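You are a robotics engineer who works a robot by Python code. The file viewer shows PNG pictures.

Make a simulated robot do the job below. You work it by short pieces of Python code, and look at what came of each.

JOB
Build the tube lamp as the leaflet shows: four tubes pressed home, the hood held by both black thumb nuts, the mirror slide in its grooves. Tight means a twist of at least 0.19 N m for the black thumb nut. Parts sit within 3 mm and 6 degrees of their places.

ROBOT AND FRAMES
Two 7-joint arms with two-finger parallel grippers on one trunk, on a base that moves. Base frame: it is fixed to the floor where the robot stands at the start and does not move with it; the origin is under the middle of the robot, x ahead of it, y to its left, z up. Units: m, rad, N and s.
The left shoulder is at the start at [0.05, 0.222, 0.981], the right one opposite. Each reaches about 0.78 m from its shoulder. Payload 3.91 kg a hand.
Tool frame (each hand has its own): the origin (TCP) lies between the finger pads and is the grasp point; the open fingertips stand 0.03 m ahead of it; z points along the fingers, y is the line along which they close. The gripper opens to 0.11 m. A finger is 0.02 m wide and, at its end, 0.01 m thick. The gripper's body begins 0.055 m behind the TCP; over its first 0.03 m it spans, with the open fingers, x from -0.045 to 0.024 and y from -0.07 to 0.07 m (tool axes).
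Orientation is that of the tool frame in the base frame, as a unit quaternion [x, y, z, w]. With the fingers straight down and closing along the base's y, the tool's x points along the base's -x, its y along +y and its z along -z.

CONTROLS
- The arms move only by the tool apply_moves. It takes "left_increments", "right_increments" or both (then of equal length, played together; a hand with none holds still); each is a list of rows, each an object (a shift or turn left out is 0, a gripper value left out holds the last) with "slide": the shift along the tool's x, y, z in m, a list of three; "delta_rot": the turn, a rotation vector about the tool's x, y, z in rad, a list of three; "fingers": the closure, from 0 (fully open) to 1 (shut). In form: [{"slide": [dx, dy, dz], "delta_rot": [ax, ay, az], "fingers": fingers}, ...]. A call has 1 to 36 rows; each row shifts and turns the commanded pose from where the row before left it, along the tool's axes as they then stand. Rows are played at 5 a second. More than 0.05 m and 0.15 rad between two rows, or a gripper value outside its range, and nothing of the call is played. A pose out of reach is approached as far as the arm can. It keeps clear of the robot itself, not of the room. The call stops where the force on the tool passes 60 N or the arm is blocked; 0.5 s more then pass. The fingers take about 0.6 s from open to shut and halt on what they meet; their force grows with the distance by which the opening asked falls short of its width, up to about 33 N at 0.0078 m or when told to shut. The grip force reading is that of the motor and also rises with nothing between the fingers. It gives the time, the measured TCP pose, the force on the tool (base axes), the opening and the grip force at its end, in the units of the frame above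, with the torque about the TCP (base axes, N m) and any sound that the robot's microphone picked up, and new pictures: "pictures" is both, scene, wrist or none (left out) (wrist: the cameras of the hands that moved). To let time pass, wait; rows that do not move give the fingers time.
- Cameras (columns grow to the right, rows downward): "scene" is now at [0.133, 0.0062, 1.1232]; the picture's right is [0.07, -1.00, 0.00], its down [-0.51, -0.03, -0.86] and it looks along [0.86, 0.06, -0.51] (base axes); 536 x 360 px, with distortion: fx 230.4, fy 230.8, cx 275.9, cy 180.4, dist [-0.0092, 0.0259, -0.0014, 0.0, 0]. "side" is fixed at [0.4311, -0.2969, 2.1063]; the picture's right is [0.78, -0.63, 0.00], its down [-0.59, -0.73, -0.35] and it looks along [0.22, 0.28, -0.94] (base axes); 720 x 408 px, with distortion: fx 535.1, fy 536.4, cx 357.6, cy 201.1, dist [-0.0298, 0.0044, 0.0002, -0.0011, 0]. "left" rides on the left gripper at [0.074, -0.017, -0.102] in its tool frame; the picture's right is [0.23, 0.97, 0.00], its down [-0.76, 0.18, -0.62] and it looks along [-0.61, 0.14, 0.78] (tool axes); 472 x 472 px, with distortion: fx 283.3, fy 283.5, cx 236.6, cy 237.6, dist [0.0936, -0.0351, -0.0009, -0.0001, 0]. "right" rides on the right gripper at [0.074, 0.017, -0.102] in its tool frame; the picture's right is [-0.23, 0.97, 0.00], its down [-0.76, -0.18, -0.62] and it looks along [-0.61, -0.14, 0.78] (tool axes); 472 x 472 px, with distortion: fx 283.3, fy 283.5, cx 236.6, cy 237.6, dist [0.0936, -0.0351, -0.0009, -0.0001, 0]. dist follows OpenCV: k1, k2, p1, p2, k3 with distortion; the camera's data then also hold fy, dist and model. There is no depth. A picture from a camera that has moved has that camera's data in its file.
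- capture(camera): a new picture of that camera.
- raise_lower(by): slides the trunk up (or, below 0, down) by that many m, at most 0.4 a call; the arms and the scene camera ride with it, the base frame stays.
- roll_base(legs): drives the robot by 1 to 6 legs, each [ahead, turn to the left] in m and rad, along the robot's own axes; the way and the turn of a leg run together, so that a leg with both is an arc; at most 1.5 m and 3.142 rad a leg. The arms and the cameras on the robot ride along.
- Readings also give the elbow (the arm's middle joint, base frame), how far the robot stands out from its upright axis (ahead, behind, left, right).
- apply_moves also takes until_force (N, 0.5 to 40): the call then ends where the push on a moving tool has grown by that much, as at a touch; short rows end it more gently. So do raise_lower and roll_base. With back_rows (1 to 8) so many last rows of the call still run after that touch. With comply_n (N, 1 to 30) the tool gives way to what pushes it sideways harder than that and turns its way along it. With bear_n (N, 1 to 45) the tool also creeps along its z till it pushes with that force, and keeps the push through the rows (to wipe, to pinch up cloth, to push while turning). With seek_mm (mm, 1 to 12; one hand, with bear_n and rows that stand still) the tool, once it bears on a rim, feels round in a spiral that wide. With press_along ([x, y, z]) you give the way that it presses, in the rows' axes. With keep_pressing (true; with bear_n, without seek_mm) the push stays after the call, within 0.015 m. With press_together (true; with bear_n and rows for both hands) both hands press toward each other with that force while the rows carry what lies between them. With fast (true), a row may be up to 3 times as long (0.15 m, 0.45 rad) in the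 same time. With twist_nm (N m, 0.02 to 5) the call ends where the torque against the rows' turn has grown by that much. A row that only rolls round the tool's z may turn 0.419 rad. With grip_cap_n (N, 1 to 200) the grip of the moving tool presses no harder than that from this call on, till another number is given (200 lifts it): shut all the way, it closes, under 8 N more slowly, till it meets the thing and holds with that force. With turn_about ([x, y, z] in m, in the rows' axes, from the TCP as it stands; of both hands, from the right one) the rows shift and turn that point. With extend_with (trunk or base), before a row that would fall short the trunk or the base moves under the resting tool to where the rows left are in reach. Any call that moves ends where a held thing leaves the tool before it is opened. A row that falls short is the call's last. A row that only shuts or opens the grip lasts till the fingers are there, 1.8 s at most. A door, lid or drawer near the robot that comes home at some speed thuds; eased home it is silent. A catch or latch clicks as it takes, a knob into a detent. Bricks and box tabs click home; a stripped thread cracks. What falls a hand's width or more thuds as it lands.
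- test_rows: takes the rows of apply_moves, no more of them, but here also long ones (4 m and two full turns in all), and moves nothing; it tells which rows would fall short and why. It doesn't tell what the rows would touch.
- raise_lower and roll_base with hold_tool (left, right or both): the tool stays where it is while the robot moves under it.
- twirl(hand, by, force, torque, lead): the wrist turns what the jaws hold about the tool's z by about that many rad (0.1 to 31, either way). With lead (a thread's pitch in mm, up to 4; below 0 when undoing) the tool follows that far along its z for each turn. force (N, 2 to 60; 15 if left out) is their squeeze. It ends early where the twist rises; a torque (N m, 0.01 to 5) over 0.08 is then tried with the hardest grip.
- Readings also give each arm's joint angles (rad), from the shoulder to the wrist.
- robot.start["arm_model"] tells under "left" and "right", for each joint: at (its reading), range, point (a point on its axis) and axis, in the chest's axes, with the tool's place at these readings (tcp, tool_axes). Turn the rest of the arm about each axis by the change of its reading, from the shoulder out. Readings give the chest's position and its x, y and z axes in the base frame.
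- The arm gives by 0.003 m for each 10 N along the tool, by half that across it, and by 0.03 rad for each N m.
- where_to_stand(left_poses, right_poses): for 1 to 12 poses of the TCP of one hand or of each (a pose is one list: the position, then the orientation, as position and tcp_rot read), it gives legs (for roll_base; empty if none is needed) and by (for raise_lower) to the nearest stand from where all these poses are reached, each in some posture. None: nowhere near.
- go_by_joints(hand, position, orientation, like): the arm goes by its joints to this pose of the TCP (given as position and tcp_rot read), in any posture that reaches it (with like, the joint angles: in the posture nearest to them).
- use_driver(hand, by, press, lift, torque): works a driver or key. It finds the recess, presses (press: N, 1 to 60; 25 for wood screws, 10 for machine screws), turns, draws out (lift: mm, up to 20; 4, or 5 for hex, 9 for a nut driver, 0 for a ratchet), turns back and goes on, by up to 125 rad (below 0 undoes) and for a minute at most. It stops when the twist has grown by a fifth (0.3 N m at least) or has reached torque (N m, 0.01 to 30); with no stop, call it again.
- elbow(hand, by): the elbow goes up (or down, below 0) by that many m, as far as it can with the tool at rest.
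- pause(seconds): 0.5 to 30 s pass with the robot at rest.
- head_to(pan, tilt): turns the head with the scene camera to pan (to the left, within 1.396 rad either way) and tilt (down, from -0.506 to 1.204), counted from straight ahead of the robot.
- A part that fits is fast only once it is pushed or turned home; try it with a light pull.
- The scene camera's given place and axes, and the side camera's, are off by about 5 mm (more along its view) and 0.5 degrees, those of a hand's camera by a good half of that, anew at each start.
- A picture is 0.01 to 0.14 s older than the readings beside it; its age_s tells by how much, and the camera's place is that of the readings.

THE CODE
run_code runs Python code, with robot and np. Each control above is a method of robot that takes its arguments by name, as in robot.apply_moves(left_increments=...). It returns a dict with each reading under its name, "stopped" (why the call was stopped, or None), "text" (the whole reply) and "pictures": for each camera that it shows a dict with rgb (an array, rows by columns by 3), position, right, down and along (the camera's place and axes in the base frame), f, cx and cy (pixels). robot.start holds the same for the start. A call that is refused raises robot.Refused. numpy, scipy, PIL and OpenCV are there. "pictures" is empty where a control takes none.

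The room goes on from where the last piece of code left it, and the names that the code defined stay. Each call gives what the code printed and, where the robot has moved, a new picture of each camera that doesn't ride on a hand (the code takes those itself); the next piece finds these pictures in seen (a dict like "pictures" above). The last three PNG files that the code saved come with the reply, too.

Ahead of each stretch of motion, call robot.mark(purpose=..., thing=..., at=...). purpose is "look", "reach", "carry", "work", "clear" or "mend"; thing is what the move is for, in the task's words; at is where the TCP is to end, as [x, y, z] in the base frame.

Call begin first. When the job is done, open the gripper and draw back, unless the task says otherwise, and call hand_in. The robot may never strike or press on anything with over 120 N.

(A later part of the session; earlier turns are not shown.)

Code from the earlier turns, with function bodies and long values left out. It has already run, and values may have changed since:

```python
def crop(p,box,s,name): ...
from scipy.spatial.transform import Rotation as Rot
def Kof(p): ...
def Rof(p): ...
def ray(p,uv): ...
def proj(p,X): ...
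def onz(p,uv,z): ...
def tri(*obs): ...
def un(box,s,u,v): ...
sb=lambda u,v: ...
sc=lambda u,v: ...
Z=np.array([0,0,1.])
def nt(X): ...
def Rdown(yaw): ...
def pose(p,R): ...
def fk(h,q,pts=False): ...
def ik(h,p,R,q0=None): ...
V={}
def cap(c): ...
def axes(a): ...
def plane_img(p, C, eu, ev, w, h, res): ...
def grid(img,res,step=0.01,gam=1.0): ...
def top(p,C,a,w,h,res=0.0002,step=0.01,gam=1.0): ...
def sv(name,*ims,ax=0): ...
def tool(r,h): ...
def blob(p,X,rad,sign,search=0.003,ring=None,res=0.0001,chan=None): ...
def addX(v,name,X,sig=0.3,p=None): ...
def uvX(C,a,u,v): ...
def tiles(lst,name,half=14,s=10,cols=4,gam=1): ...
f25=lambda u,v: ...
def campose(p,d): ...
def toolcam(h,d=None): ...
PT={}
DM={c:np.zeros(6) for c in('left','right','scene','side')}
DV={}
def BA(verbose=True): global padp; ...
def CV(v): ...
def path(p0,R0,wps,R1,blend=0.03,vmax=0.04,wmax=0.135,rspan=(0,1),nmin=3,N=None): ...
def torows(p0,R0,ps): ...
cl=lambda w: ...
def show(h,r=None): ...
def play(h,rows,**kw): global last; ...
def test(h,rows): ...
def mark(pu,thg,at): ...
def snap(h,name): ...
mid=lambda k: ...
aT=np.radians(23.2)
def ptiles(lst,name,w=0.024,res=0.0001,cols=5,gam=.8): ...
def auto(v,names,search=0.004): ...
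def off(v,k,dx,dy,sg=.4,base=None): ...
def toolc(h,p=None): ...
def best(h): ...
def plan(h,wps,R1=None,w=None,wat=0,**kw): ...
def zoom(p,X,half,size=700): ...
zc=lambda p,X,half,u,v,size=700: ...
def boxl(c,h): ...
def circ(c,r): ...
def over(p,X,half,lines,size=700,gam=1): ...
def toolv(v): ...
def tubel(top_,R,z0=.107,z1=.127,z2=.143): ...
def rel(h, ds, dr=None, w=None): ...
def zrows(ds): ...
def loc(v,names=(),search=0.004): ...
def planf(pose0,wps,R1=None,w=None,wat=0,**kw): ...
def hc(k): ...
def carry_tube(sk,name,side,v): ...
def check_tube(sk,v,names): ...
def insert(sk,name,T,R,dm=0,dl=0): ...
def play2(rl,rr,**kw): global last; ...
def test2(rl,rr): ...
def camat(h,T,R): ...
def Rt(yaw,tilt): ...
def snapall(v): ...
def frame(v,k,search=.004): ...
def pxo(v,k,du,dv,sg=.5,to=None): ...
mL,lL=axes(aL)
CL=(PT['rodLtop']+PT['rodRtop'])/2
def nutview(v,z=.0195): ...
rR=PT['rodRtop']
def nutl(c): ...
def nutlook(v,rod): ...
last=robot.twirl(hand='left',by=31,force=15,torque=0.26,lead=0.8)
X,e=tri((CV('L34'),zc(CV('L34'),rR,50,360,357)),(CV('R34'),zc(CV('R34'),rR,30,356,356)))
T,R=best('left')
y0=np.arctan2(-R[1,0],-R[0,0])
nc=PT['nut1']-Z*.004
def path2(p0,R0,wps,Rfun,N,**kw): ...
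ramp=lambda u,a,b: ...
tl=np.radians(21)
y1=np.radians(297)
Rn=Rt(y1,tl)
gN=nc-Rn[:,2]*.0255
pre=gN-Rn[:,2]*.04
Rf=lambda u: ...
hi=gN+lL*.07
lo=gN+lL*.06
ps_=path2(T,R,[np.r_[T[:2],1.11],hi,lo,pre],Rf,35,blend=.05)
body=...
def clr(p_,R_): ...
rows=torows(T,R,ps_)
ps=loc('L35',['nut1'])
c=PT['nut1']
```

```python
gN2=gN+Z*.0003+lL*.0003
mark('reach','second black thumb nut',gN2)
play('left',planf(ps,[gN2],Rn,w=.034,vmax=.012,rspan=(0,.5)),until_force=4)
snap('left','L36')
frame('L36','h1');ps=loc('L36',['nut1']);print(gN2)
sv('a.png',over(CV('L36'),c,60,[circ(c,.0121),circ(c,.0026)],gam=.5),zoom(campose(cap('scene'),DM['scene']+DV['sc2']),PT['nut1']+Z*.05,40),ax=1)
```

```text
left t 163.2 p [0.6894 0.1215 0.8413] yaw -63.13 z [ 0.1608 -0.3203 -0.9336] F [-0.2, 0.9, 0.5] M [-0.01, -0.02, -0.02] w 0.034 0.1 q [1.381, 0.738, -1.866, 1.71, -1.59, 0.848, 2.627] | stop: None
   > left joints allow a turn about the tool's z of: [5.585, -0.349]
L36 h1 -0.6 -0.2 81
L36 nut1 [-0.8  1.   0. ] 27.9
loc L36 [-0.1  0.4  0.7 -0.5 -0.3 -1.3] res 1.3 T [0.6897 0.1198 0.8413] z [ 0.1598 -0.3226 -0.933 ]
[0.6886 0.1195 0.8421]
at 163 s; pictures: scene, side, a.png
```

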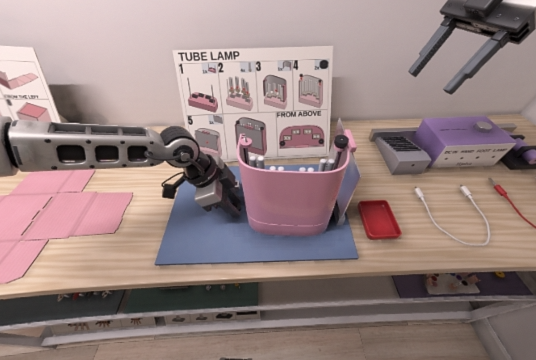

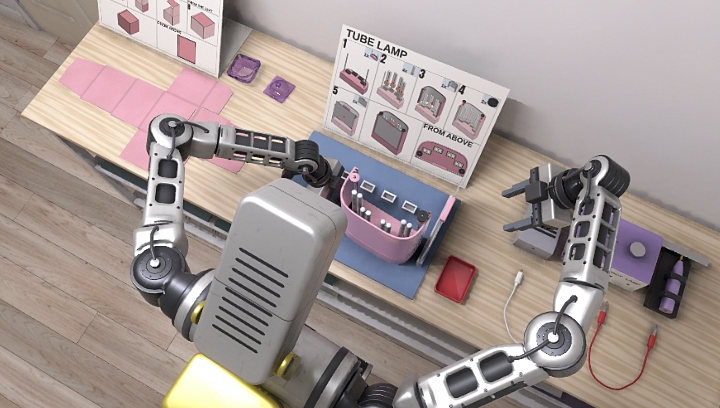

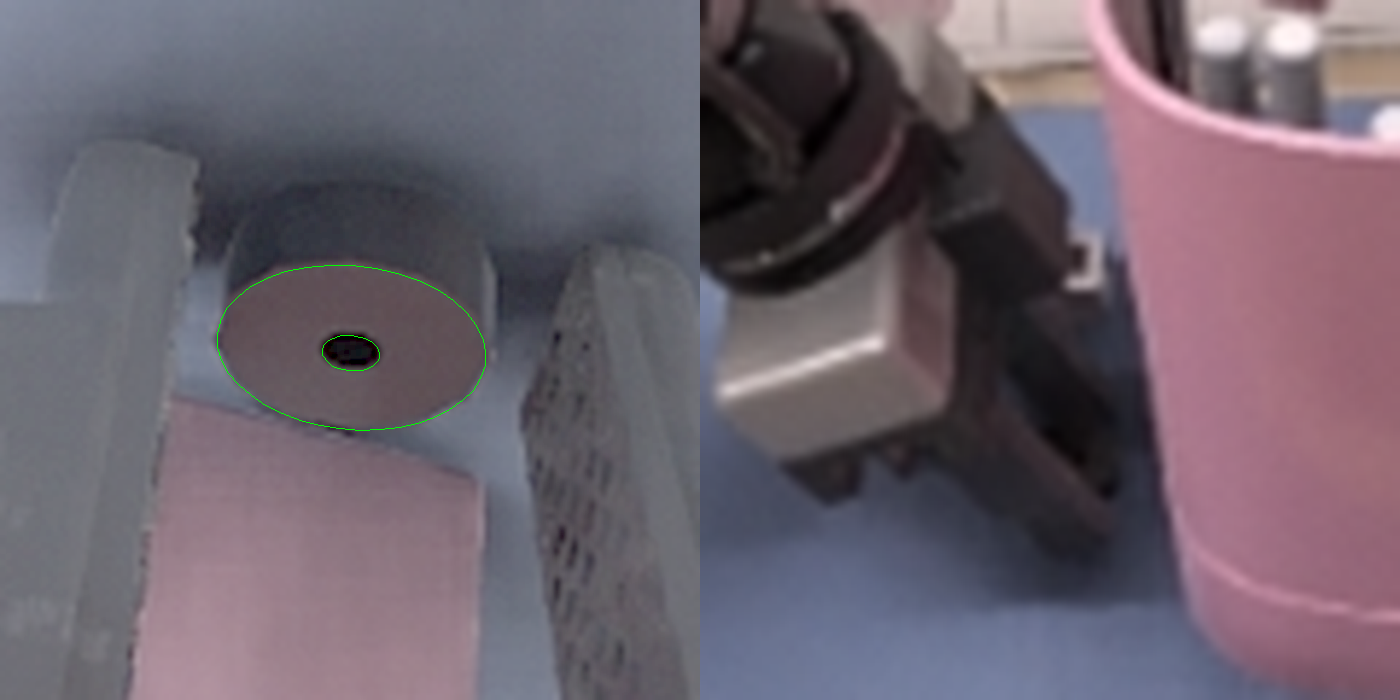

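```python
nT=ps[1].T@(PT['nut1']-Z*.0003-ps[0]);print(nT);nT[1]=0
play('left',[{'fingers':1.0}]); snap('left','L37')
assert .020<last['left_width']<.026
T,R=best('left'); rL=PT['rodLtop']
a=np.r_[rL[:2],1.058]-Rn@nT
mark('carry','second black thumb nut',a-Z*.018)
u=T+lL*.012+Z*.04
rows=planf((T,R),[u,np.r_[u[:2],1.112],np.r_[a[:2],1.108],a],Rn,vmax=.035,blend=.03)
test('left',rows)
play('left',rows); snapall('38');DV['R38']=DV['R22']
T,R=best('left');print(T+R@nT,rL)
lines=nutl(np.r_[rL[:2],(T+R@nT)[2]])+[circ(rL,.0025),circ(np.r_[rL[:2],1.024],.011)]
sv('a.png',over(CV('L38'),rL+Z*.01,50,lines,gam=.6),over(CV('R38'),rL+Z*.01,20,lines,gam=.7),ax=1)
ct=toolcam('left')
sv('b.png',*[over(dict(ct,rgb=V[k]['rgb']),nT,40,[nT+circ([0,0,0],r_)@Rn for r_ in(.0121,.0026)],gam=.5) for k in('L37','L38')],ax=1)
sv('c.png',over(CV('sc38'),rL+Z*.01,20,lines,gam=.7),over(CV('side38'),rL+Z*.01,20,lines,gam=.7),ax=1)
```

```text
[-0.0015 -0.0011  0.0216]
left t 163.7 p [0.6895 0.1214 0.8413] yaw -63.09 z [ 0.1591 -0.3123 -0.9366] F [-1.4, 0.3, 0.4] M [0.0, 0.03, -0.01] w 0.0225 33.4 q [1.384, 0.735, -1.868, 1.71, -1.595, 0.855, 2.635] | stop: None
   > left_mean force: [-0.11, 0.05, 0.07]
   > right_mean force: [0.12, -0.45, -0.09]
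   > left joints allow a turn about the tool's z of: [5.585, -0.349]
12 every row is in reach
left t 166.5 p [0.707  0.0818 1.0779] yaw -62.53 z [ 0.1675 -0.3225 -0.9316] F [-0.2, -0.4, -0.7] M [0.0, 0.04, -0.04] w 0.0225 32.7 q [1.826, 0.695, -1.655, 1.803, -1.236, 1.253, 2.789] | stop: None
   > left joints allow a turn about the tool's z of: [5.76, -0.175]
[0.7108 0.073  1.0578] [0.712  0.0726 1.0355]
at 167 s; pictures: scene, side, a.png, b.png, c.png
```

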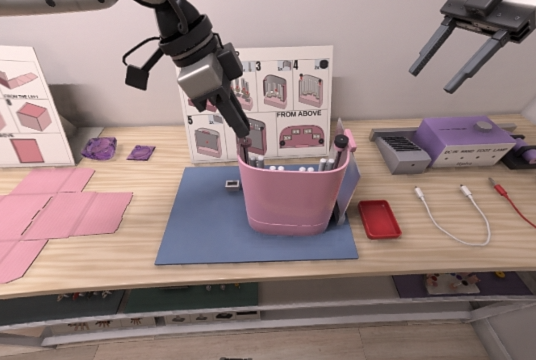

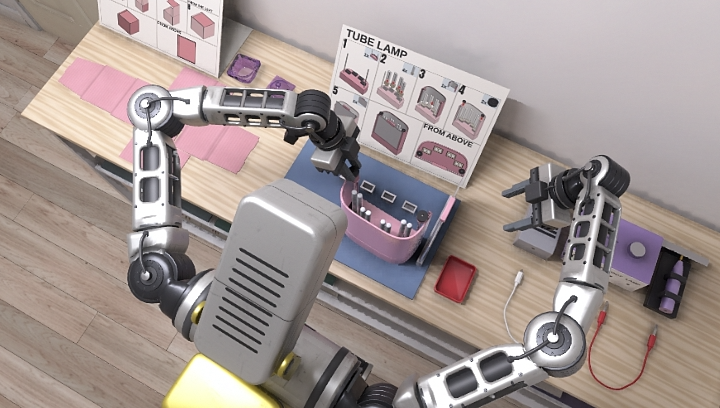

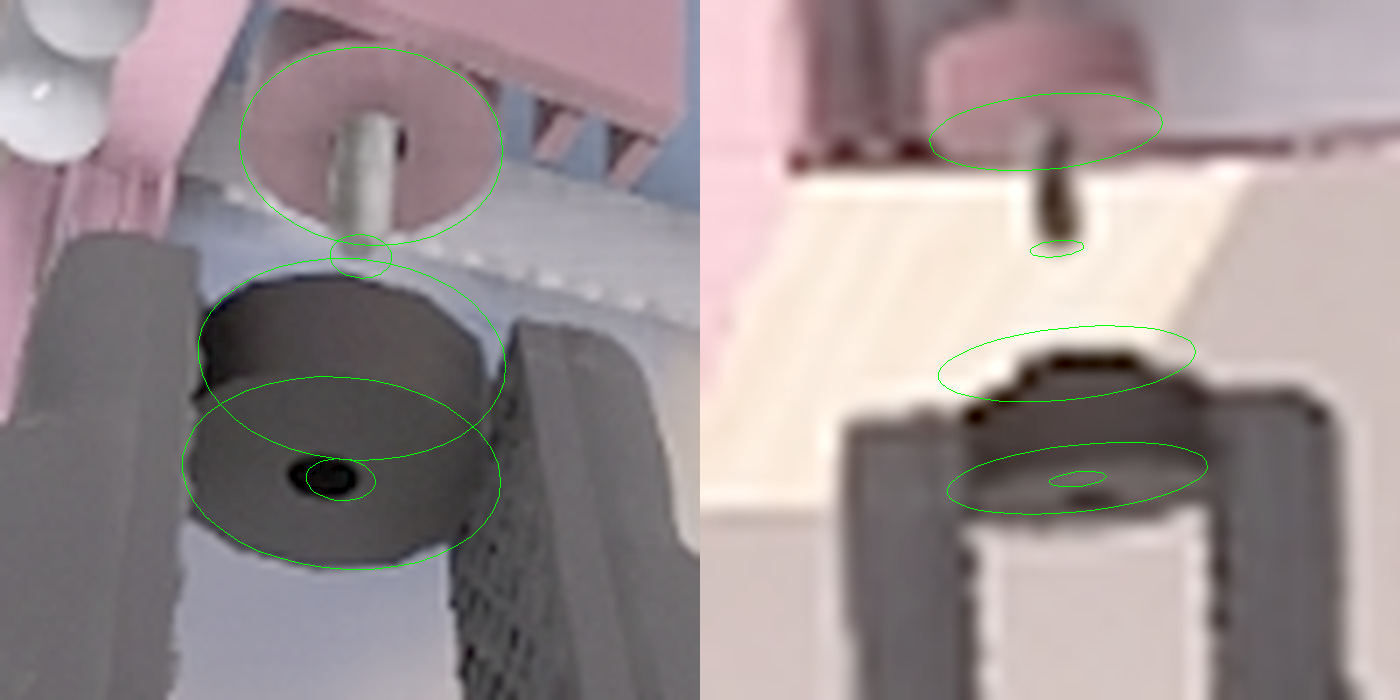

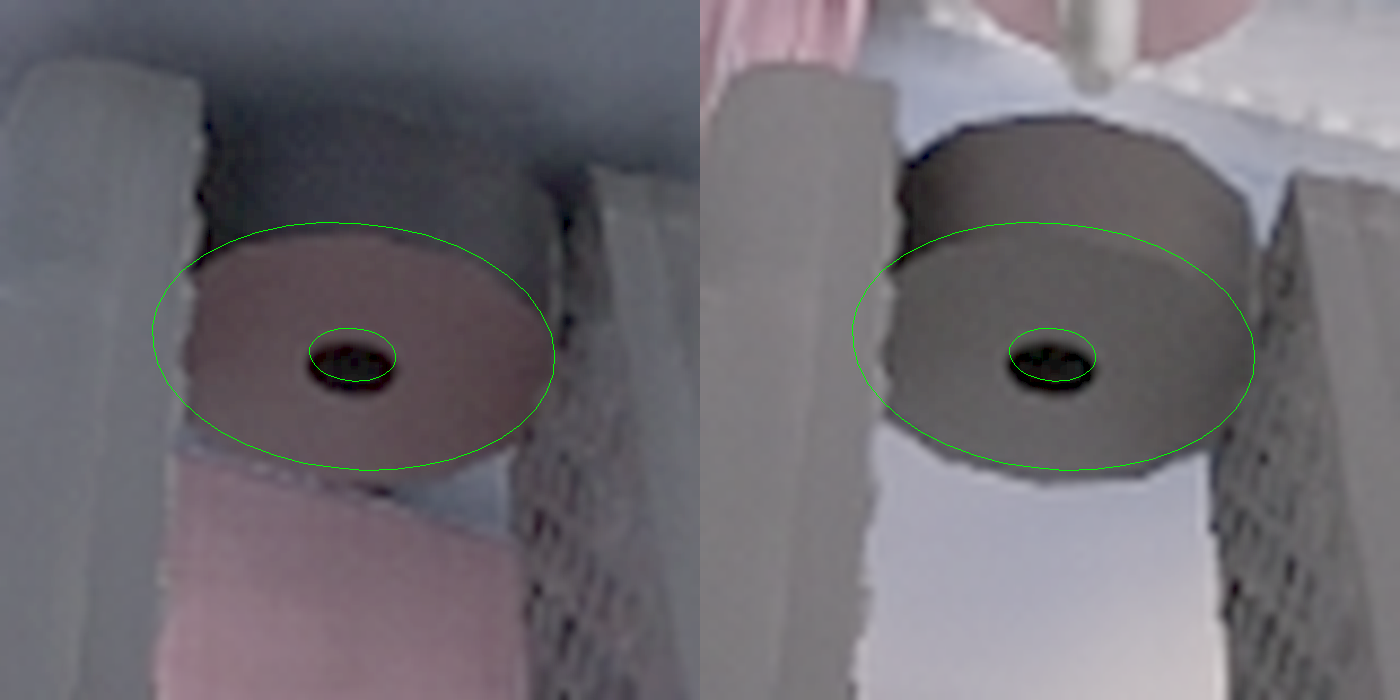

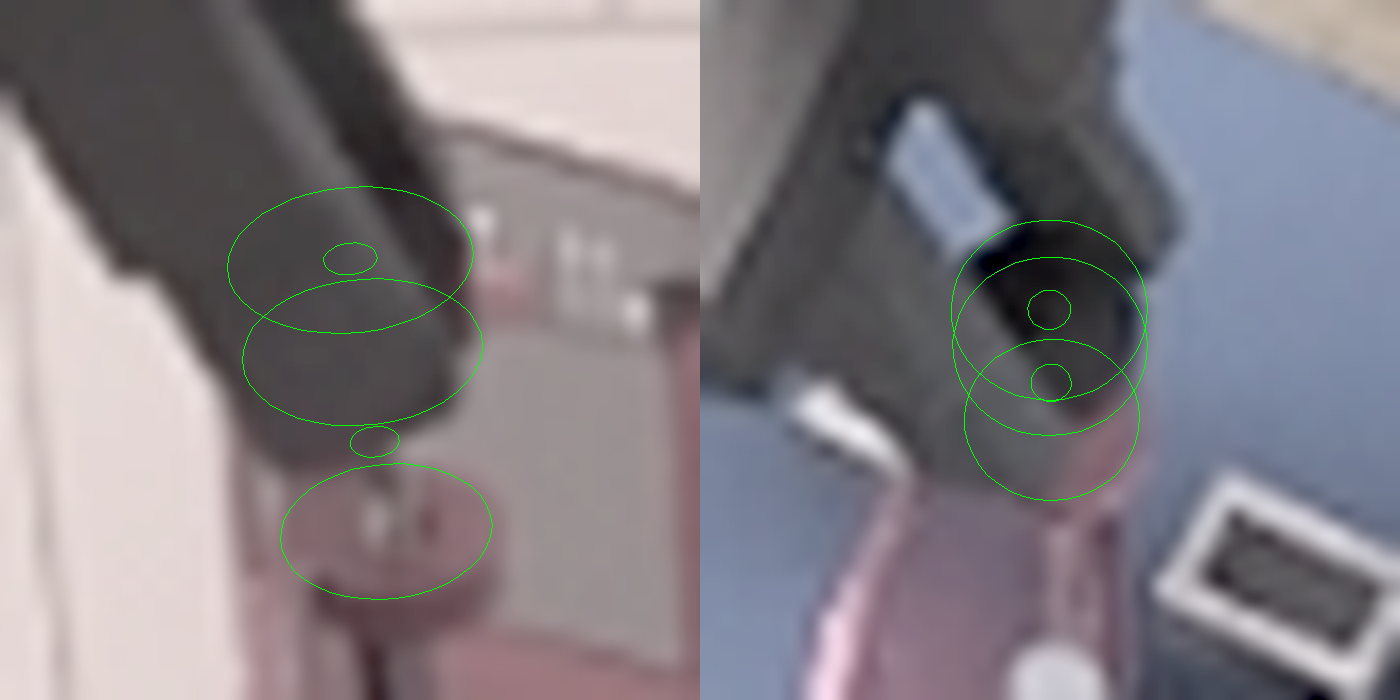

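```python
def t2(a,b): return tri((CV('L38'),zc(CV('L38'),rL+Z*.01,50,*a)),(CV('R38'),zc(CV('R38'),rL+Z*.01,20,*b)))
Xn,e=t2((324,477),(391,498));print(Xn,e)
Xe,e=t2((371,143),(344,131));print(Xe,e)
Xr,e=t2((358,255),(357,245));print(Xr,e)
d=(Xe+Xr+rL)/3-Xn;d[2]=0;print(d)
assert np.linalg.norm(d)<.003
T,R=best('left')
dr=Rot.from_matrix(Rn@R.T).as_rotvec();print(dr)
mark('carry','second black thumb nut',T+d-Z*.019)
play('left',rel('left',[d-np.cross(dr,R@nT)-Z*.003,-Z*.003,-Z*.003]+[-Z*.002]*8,dr=[dr]),until_force=4)
snapall('39');DV['R39']=DV['R22']
T,R=best('left');print(T+R@nT,rL)
lines=nutl(np.r_[rL[:2],1.040])+[circ(np.r_[rL[:2],1.024],.011)]
sv('a.png',over(CV('L39'),rL,50,lines,gam=.6),over(CV('R39'),rL,20,lines,gam=.7),ax=1)
```

```text
[0.7099 0.0735 1.0592] [array([0.3, 0.1]), array([ 0.1, -0. ])]
[0.7117 0.0731 1.0236] [array([0.2, 0. ]), array([ 0.1, -0. ])]
[0.712  0.0723 1.0352] [array([0.2, 0. ]), array([ 0.1, -0. ])]
[ 0.002  -0.0008  0.    ]
[ 0.0047  0.0009 -0.0071]
left t 168.5 p [0.7073 0.0807 1.0668] yaw -63.04 z [ 0.1628 -0.3213 -0.9329] F [-1.2, 1.3, -0.4] M [0.04, 0.04, 0.01] w 0.0225 33.2 q [1.805, 0.688, -1.665, 1.801, -1.257, 1.237, 2.78] | stop: stopped in row 7 (left hand): the force on the tool changed by as much as was asked; the commanded pose now lies on the row's line, as far along as the tool got
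   > left joints allow a turn about the tool's z of: [5.76, -0.175]
[0.7118 0.0721 1.0467] [0.712  0.0726 1.0355]
at 168 s; pictures: scene, side, a.png
```

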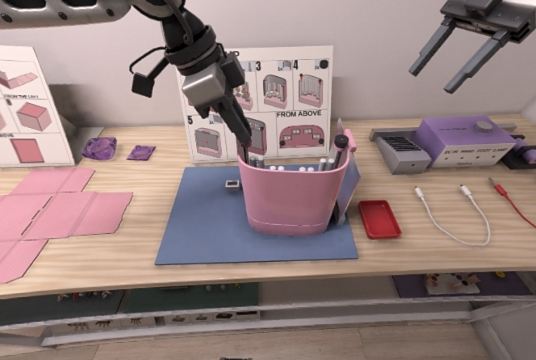

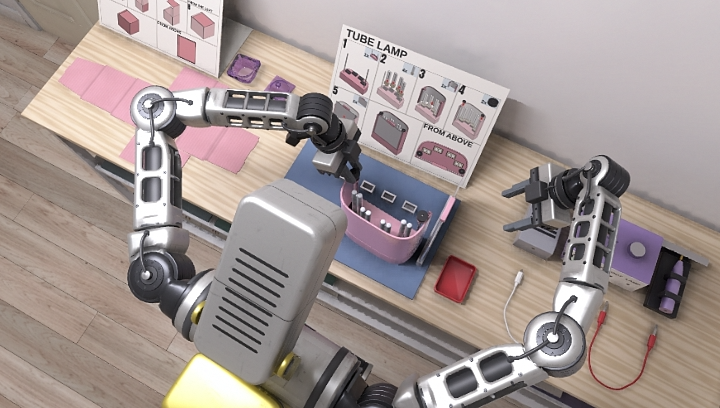

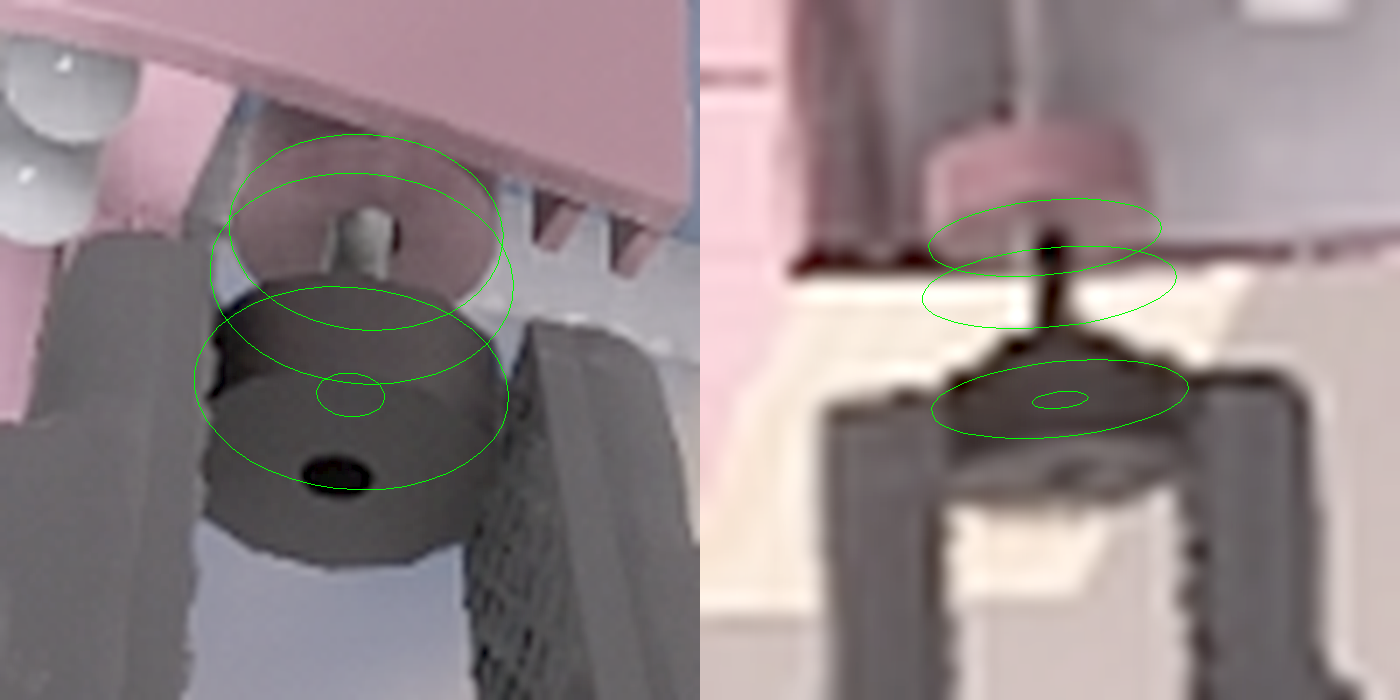

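```python
def t3(v,a,b): return tri((CV('L'+v),zc(CV('L'+v),rL,50,*a)),(CV('R'+v),zc(CV('R'+v),rL,20,*b)))
Xn,e=t3('39',(336,476),(372,470));print(Xn,e)
Xe,e=t3('39',(364,236),(345,236));print(Xe,e)
lines=nutl(Xn)+[circ(np.r_[rL[:2],1.0238],.011),circ(np.r_[rL[:2],1.0238],.0025)]
sv('a.png',over(CV('L39'),rL,40,lines,1000,gam=.55))
sv('b.png',over(CV('L39'),rL,40,[],1000,gam=.55))
sv('c.png',over(CV('sc39'),rL+Z*.005,16,lines,gam=.7),over(CV('side39'),rL+Z*.005,16,lines,gam=.7),ax=1)
```

```text
[0.712  0.0716 1.0471] [array([-0., -0.]), array([-0.,  0.])]
[0.7119 0.0725 1.0238] [array([0.1, 0. ]), array([ 0., -0.])]
at 168 s; pictures: a.png, b.png, c.png
```

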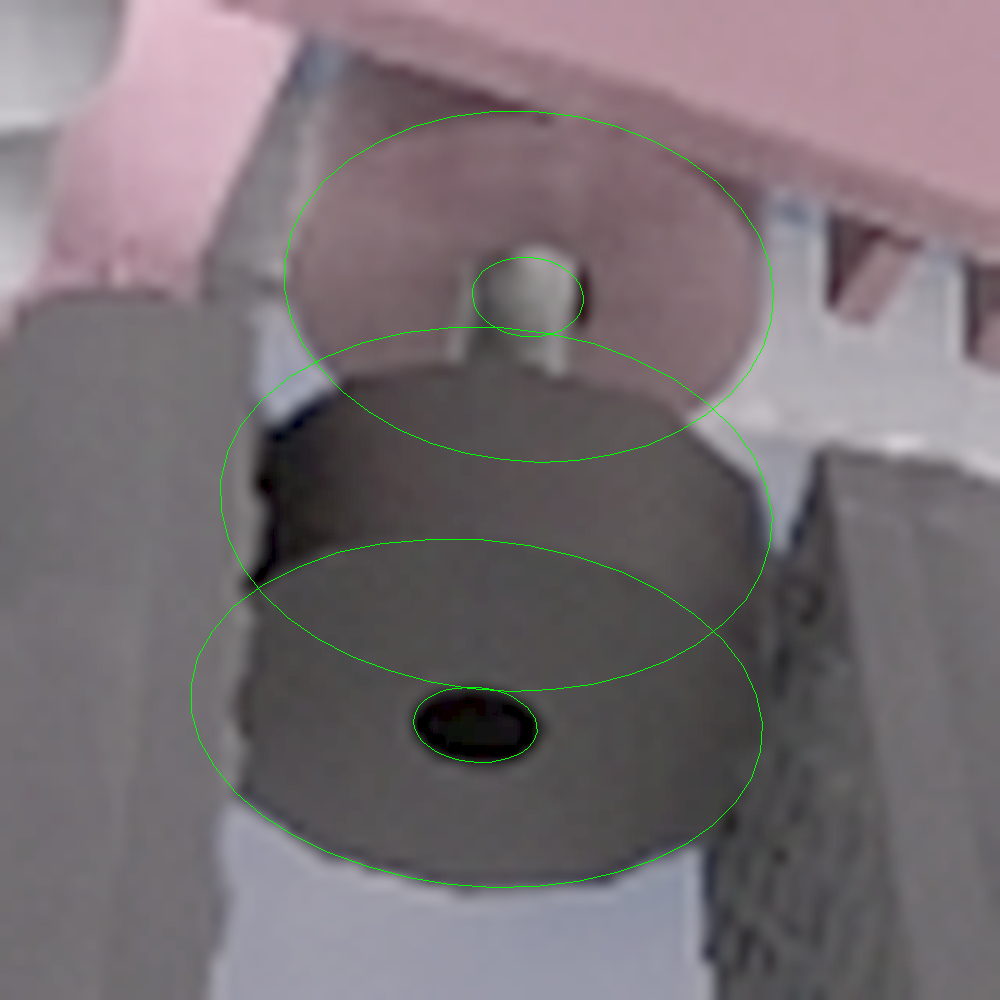

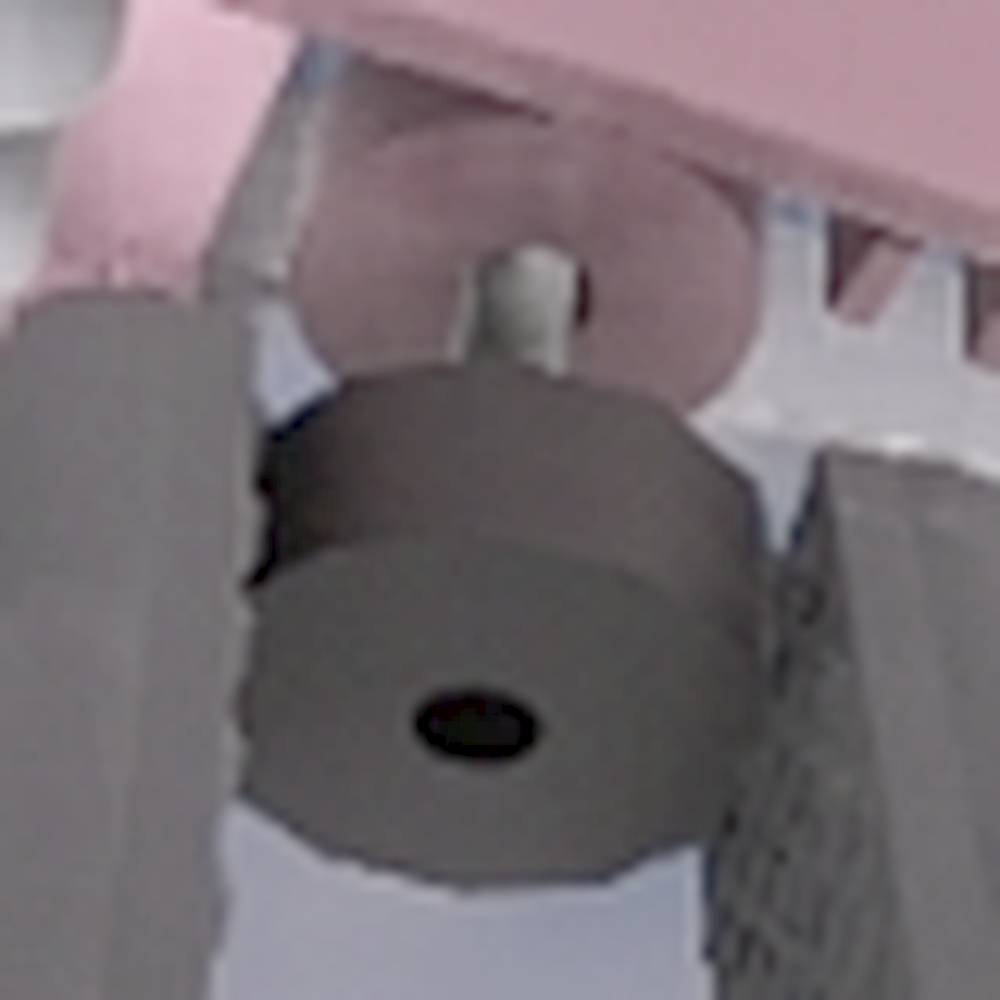

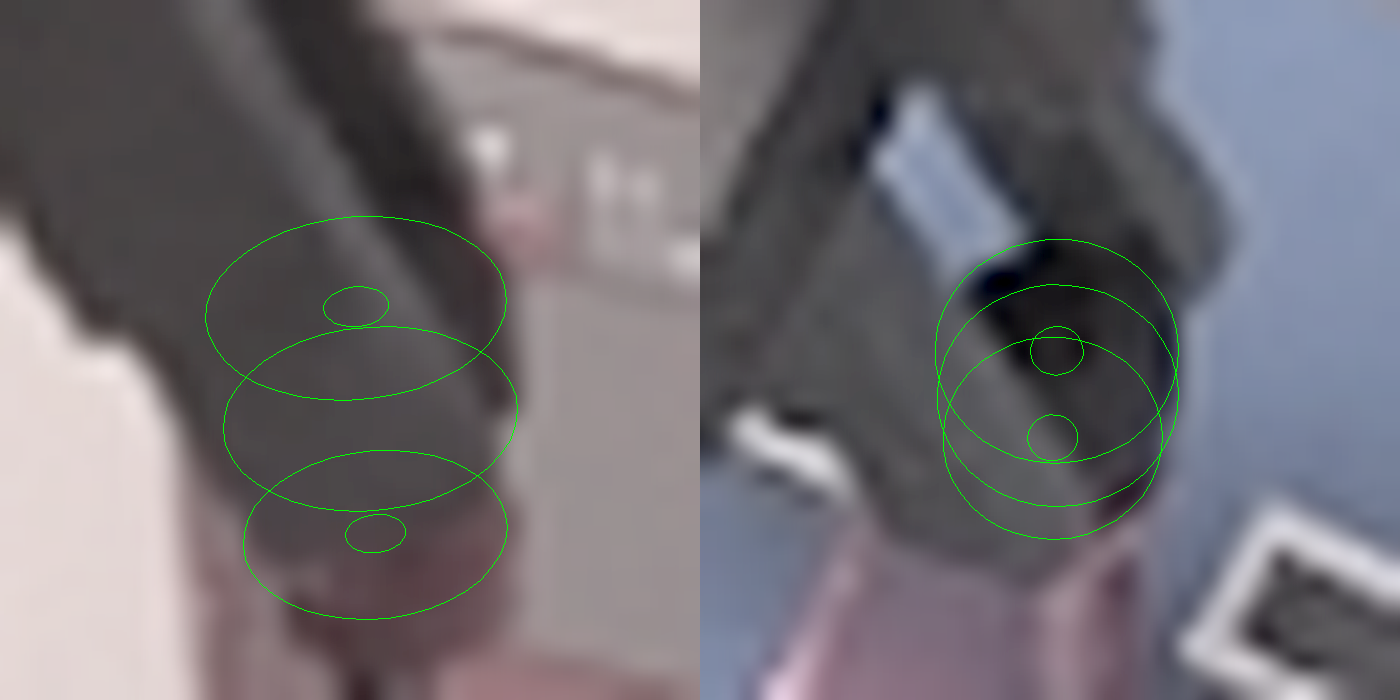

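```python
T,R=best('left')
mark('work','second black thumb nut',T+np.array([0,.001,-.007]))
play('left',rel('left',[[-.0002,.001,0]]+[-Z*.0015]*7),until_force=5)
snapall('40');DV['R40']=DV['R22']
T,R=best('left');print(T+R@nT,rL)
lines=nutl(np.r_[rL[:2],1.040])+[circ(np.r_[rL[:2],1.024],.011)]
sv('a.png',over(CV('L40'),rL,50,lines,gam=.6),over(CV('R40'),rL,20,lines,gam=.7),ax=1)
```

```text
left t 170.3 p [0.7077 0.0822 1.0573] yaw -62.84 z [ 0.1605 -0.3216 -0.9332] F [1.0, -0.3, 5.1] M [-0.01, 0.22, 0.01] w 0.0225 32.7 q [1.789, 0.691, -1.672, 1.805, -1.267, 1.225, 2.779] | stop: None
   > left joints allow a turn about the tool's z of: [5.76, -0.175]
[0.712  0.0738 1.0378] [0.712  0.0726 1.0355]
at 170 s; pictures: scene, side, a.png
```

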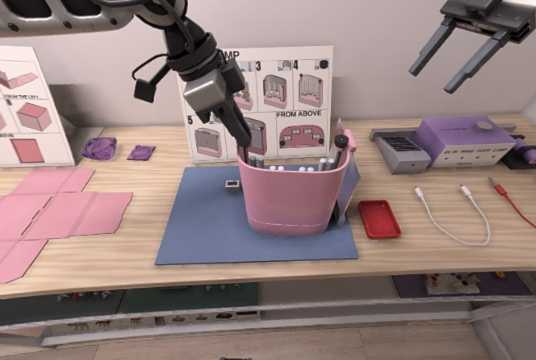

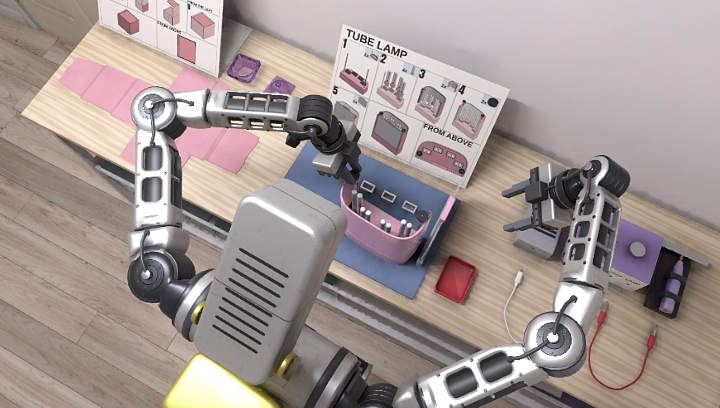

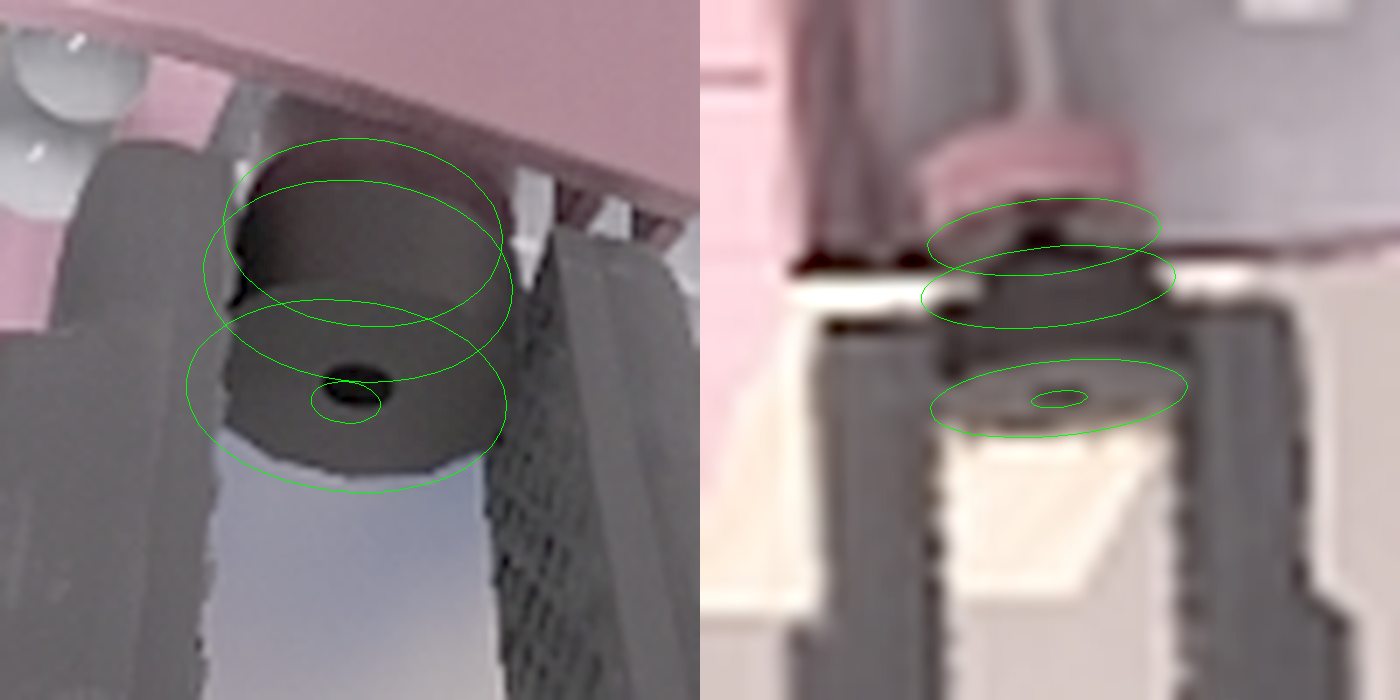

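```python
tg=np.r_[rL[:2],1.0592]
mark('reach','second black thumb nut',tg)
play('left',rel('left',[Z*.001],w=.035))
T,R=best('left')
Rg=Rdown(y1); piv=np.array([0,0,.024])
ps_=[(p-Rr_@piv,Rr_) for p,Rr_ in path(T+R@piv,R,[tg+Rg@piv],Rg,wmax=.1)]
play('left',torows(T,R,ps_))
nutlook('41',rL); print(best('left')[0])
sv('a.png',nutview('L41'),nutview('L32'),ax=1)
```

```text
left t 171.3 p [0.7074 0.0812 1.057 ] yaw -63.11 z [ 0.1676 -0.3173 -0.9334] F [-0.6, 1.0, 0.4] M [0.04, 0.0, 0.0] w 0.0352 0.0 q [1.791, 0.693, -1.676, 1.813, -1.278, 1.218, 2.784] | stop: None
   > left joints allow a turn about the tool's z of: [5.76, -0.175]
left t 173.0 p [0.712  0.0725 1.0582] yaw -63.09 z [-0.0024  0.0038 -1.    ] F [0.6, -0.5, -0.9] M [0.0, 0.01, -0.03] w 0.0352 0.1 q [1.888, 0.429, -1.766, 1.649, -1.29, 1.497, 2.876] | stop: None
   > left joints allow a turn about the tool's z of: [5.76, -0.175]
[0.7124 0.0719 1.0577]
at 173 s; pictures: scene, side, b.png, a.png
```

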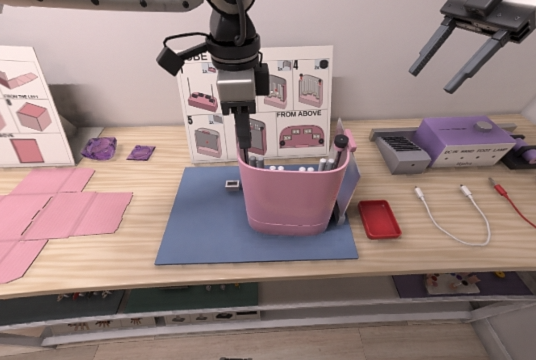

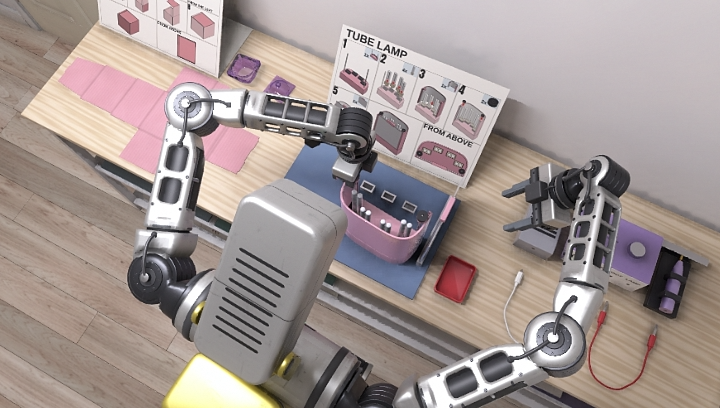

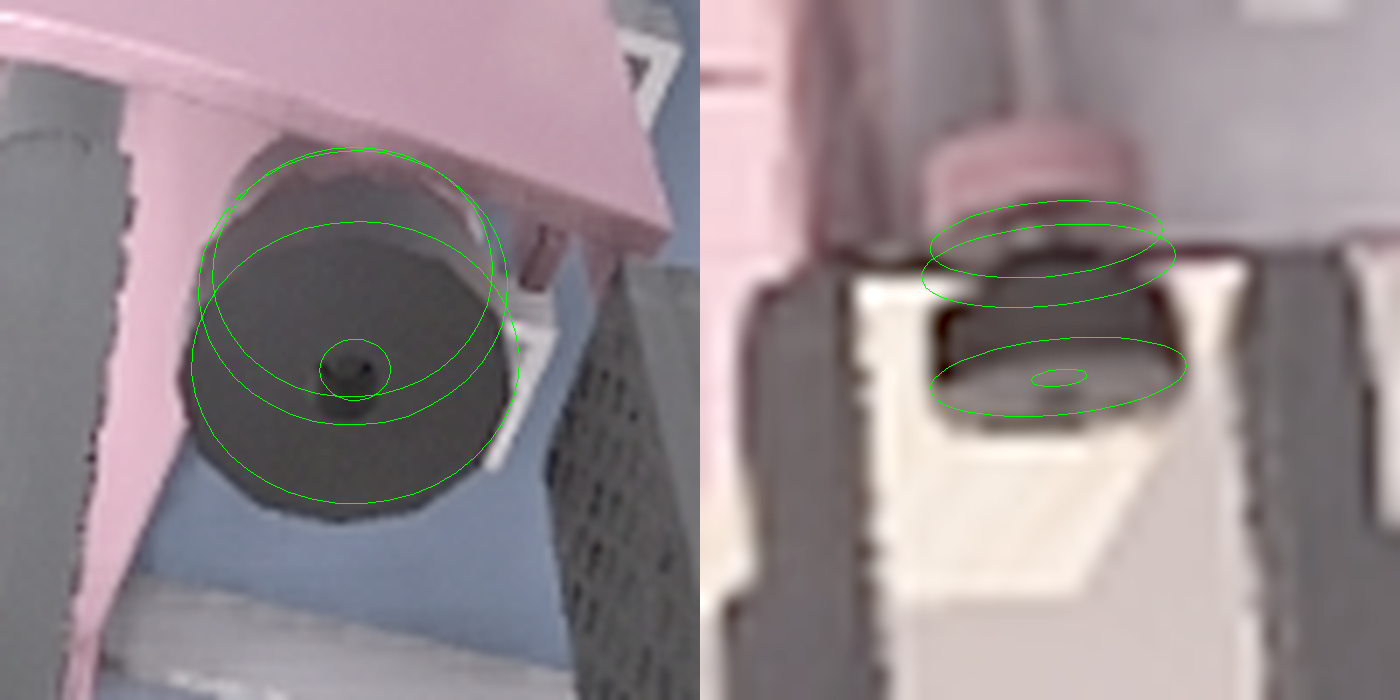

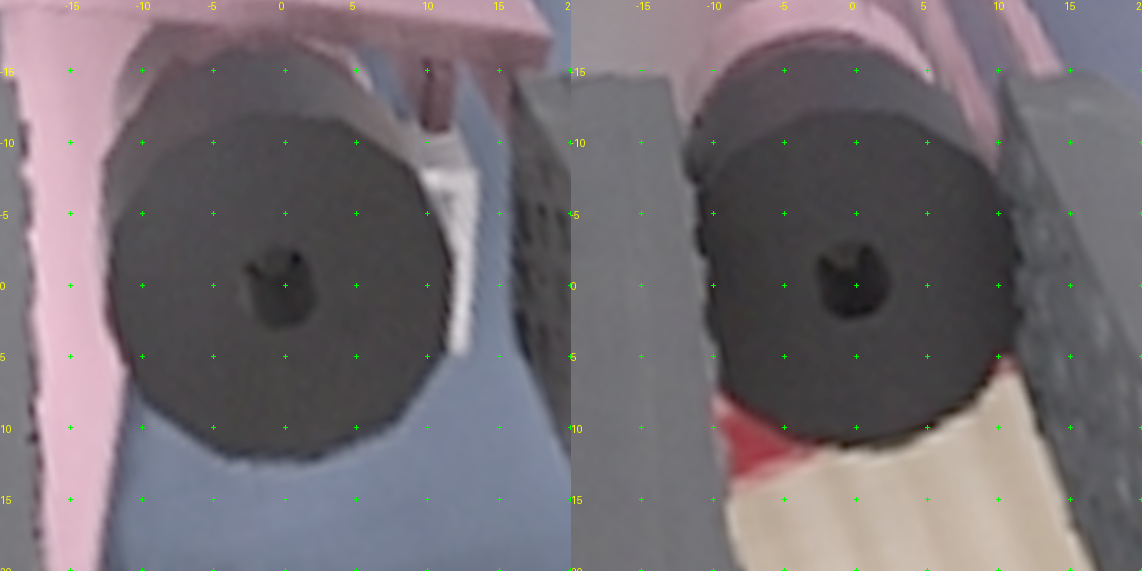

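```python
mark('work','second black thumb nut',np.r_[rL[:2],1.057])
play('left',[{'slide':[0,0,-.0012]},{'fingers':1.0}])
z0_=best('left')[0][2]
play('left',[{'delta_rot':[0,0,a]} for a in [.2,.35]+[.41]*11+[.2]],bear_n=3,twist_nm=.12)
print(z0_,best('left')[0]); nutlook('42',rL)
```

```text
left t 173.7 p [0.7131 0.0727 1.0586] yaw -63.09 z [-0.0007  0.0028 -1.    ] F [-1.2, -0.2, 0.1] M [-0.01, 0.01, 0.0] w 0.0222 33.0 q [1.89, 0.429, -1.765, 1.649, -1.288, 1.497, 2.876] | stop: None
   > left joints allow a turn about the tool's z of: [5.934, -0.175]
left t 177.3 p [0.7116 0.073  1.0586] yaw -4.81 z [ 0.  0. -1.] F [0.8, 0.4, 3.0] M [-0.04, 0.02, -0.01] w 0.0221 32.7 q [1.646, 0.442, -1.45, 1.653, -1.491, 1.714, -2.349] | stop: None
   > left joints allow a turn about the tool's z of: [0.524, -5.411]
1.0585589412761727 [0.7122 0.073  1.0576]
at 177 s; pictures: scene, side, b.png
```

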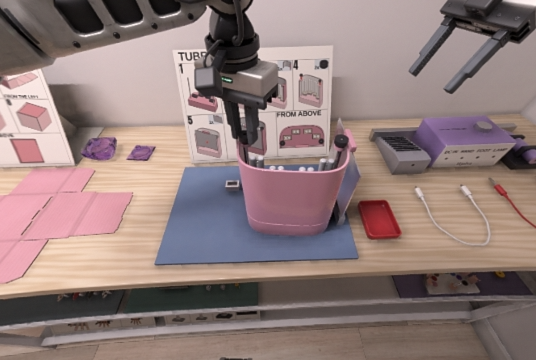

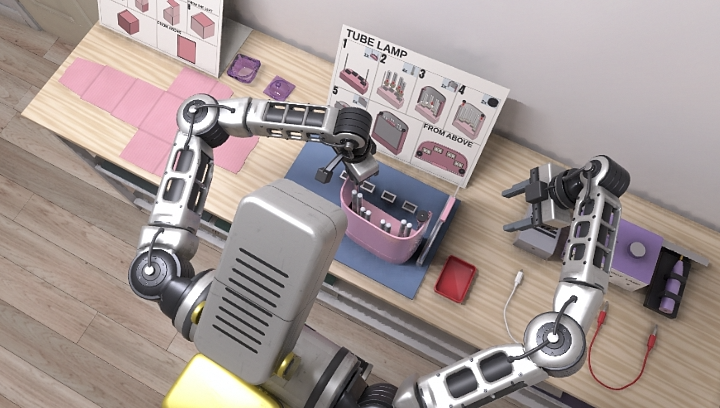

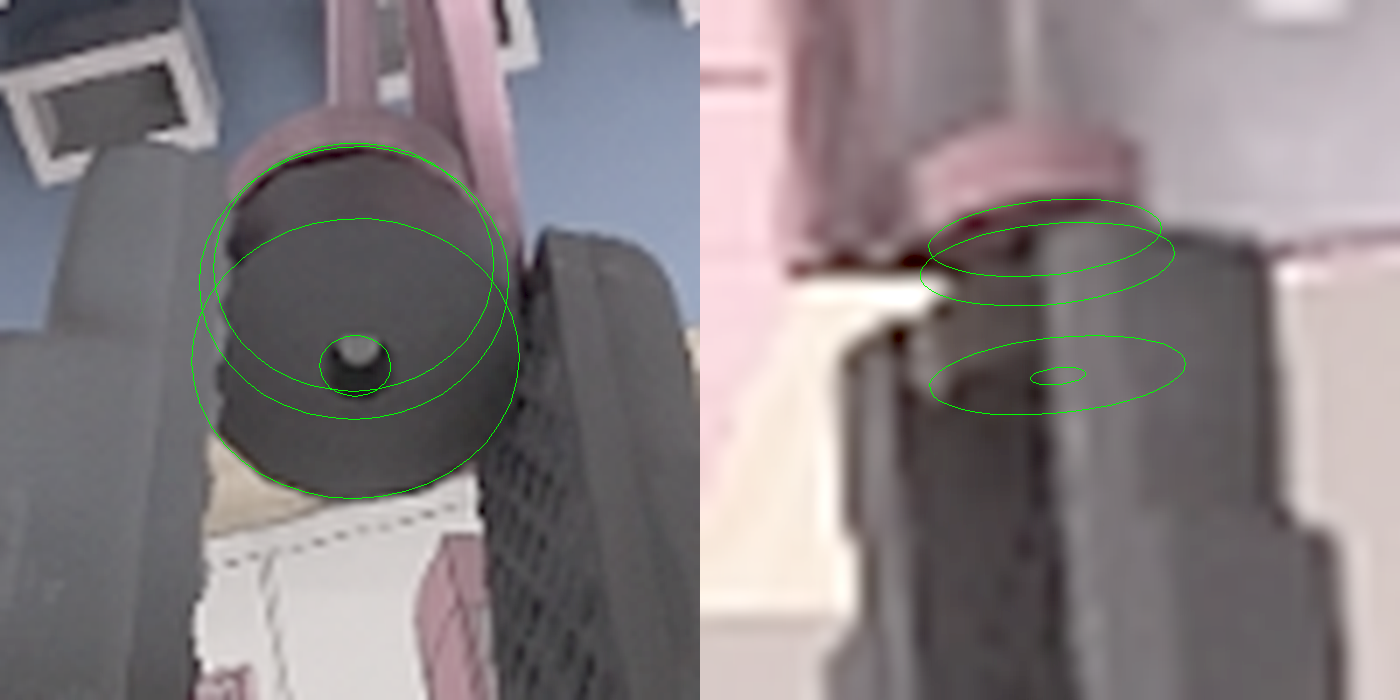

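```python
last=robot.twirl(hand='left',by=31,force=15,torque=0.26,lead=0.8); show('left')
print(toolc('left')[0]); nutlook('43',rL)
sv('a.png',zoom(CV('sc28'),CL-Z*.1,70,700),zoom(CV('sc43'),CL-Z*.1,70,700),ax=1)
```

```text
left t 231.4 p [0.7124 0.0714 1.0548] yaw 86.44 z [ 0.0014 -0.0015 -1.    ] F [-0.4, 0.0, 0.7] M [0.01, 0.01, 0.0] w 0.0354 0.1 q [1.573, 0.435, -1.377, 1.656, -1.55, 1.765, -0.752] | stop: the twist at the wrist rose to the torque asked for
   > left_mean force: [-0.45, 0.33, -0.13]
   > right_mean force: [-0.23, -0.27, 0.05]
   > fingers rolled: 20.368
   > strokes: 9
[0.7123 0.0731 1.0549]
at 231 s; pictures: scene, side, b.png, a.png
```

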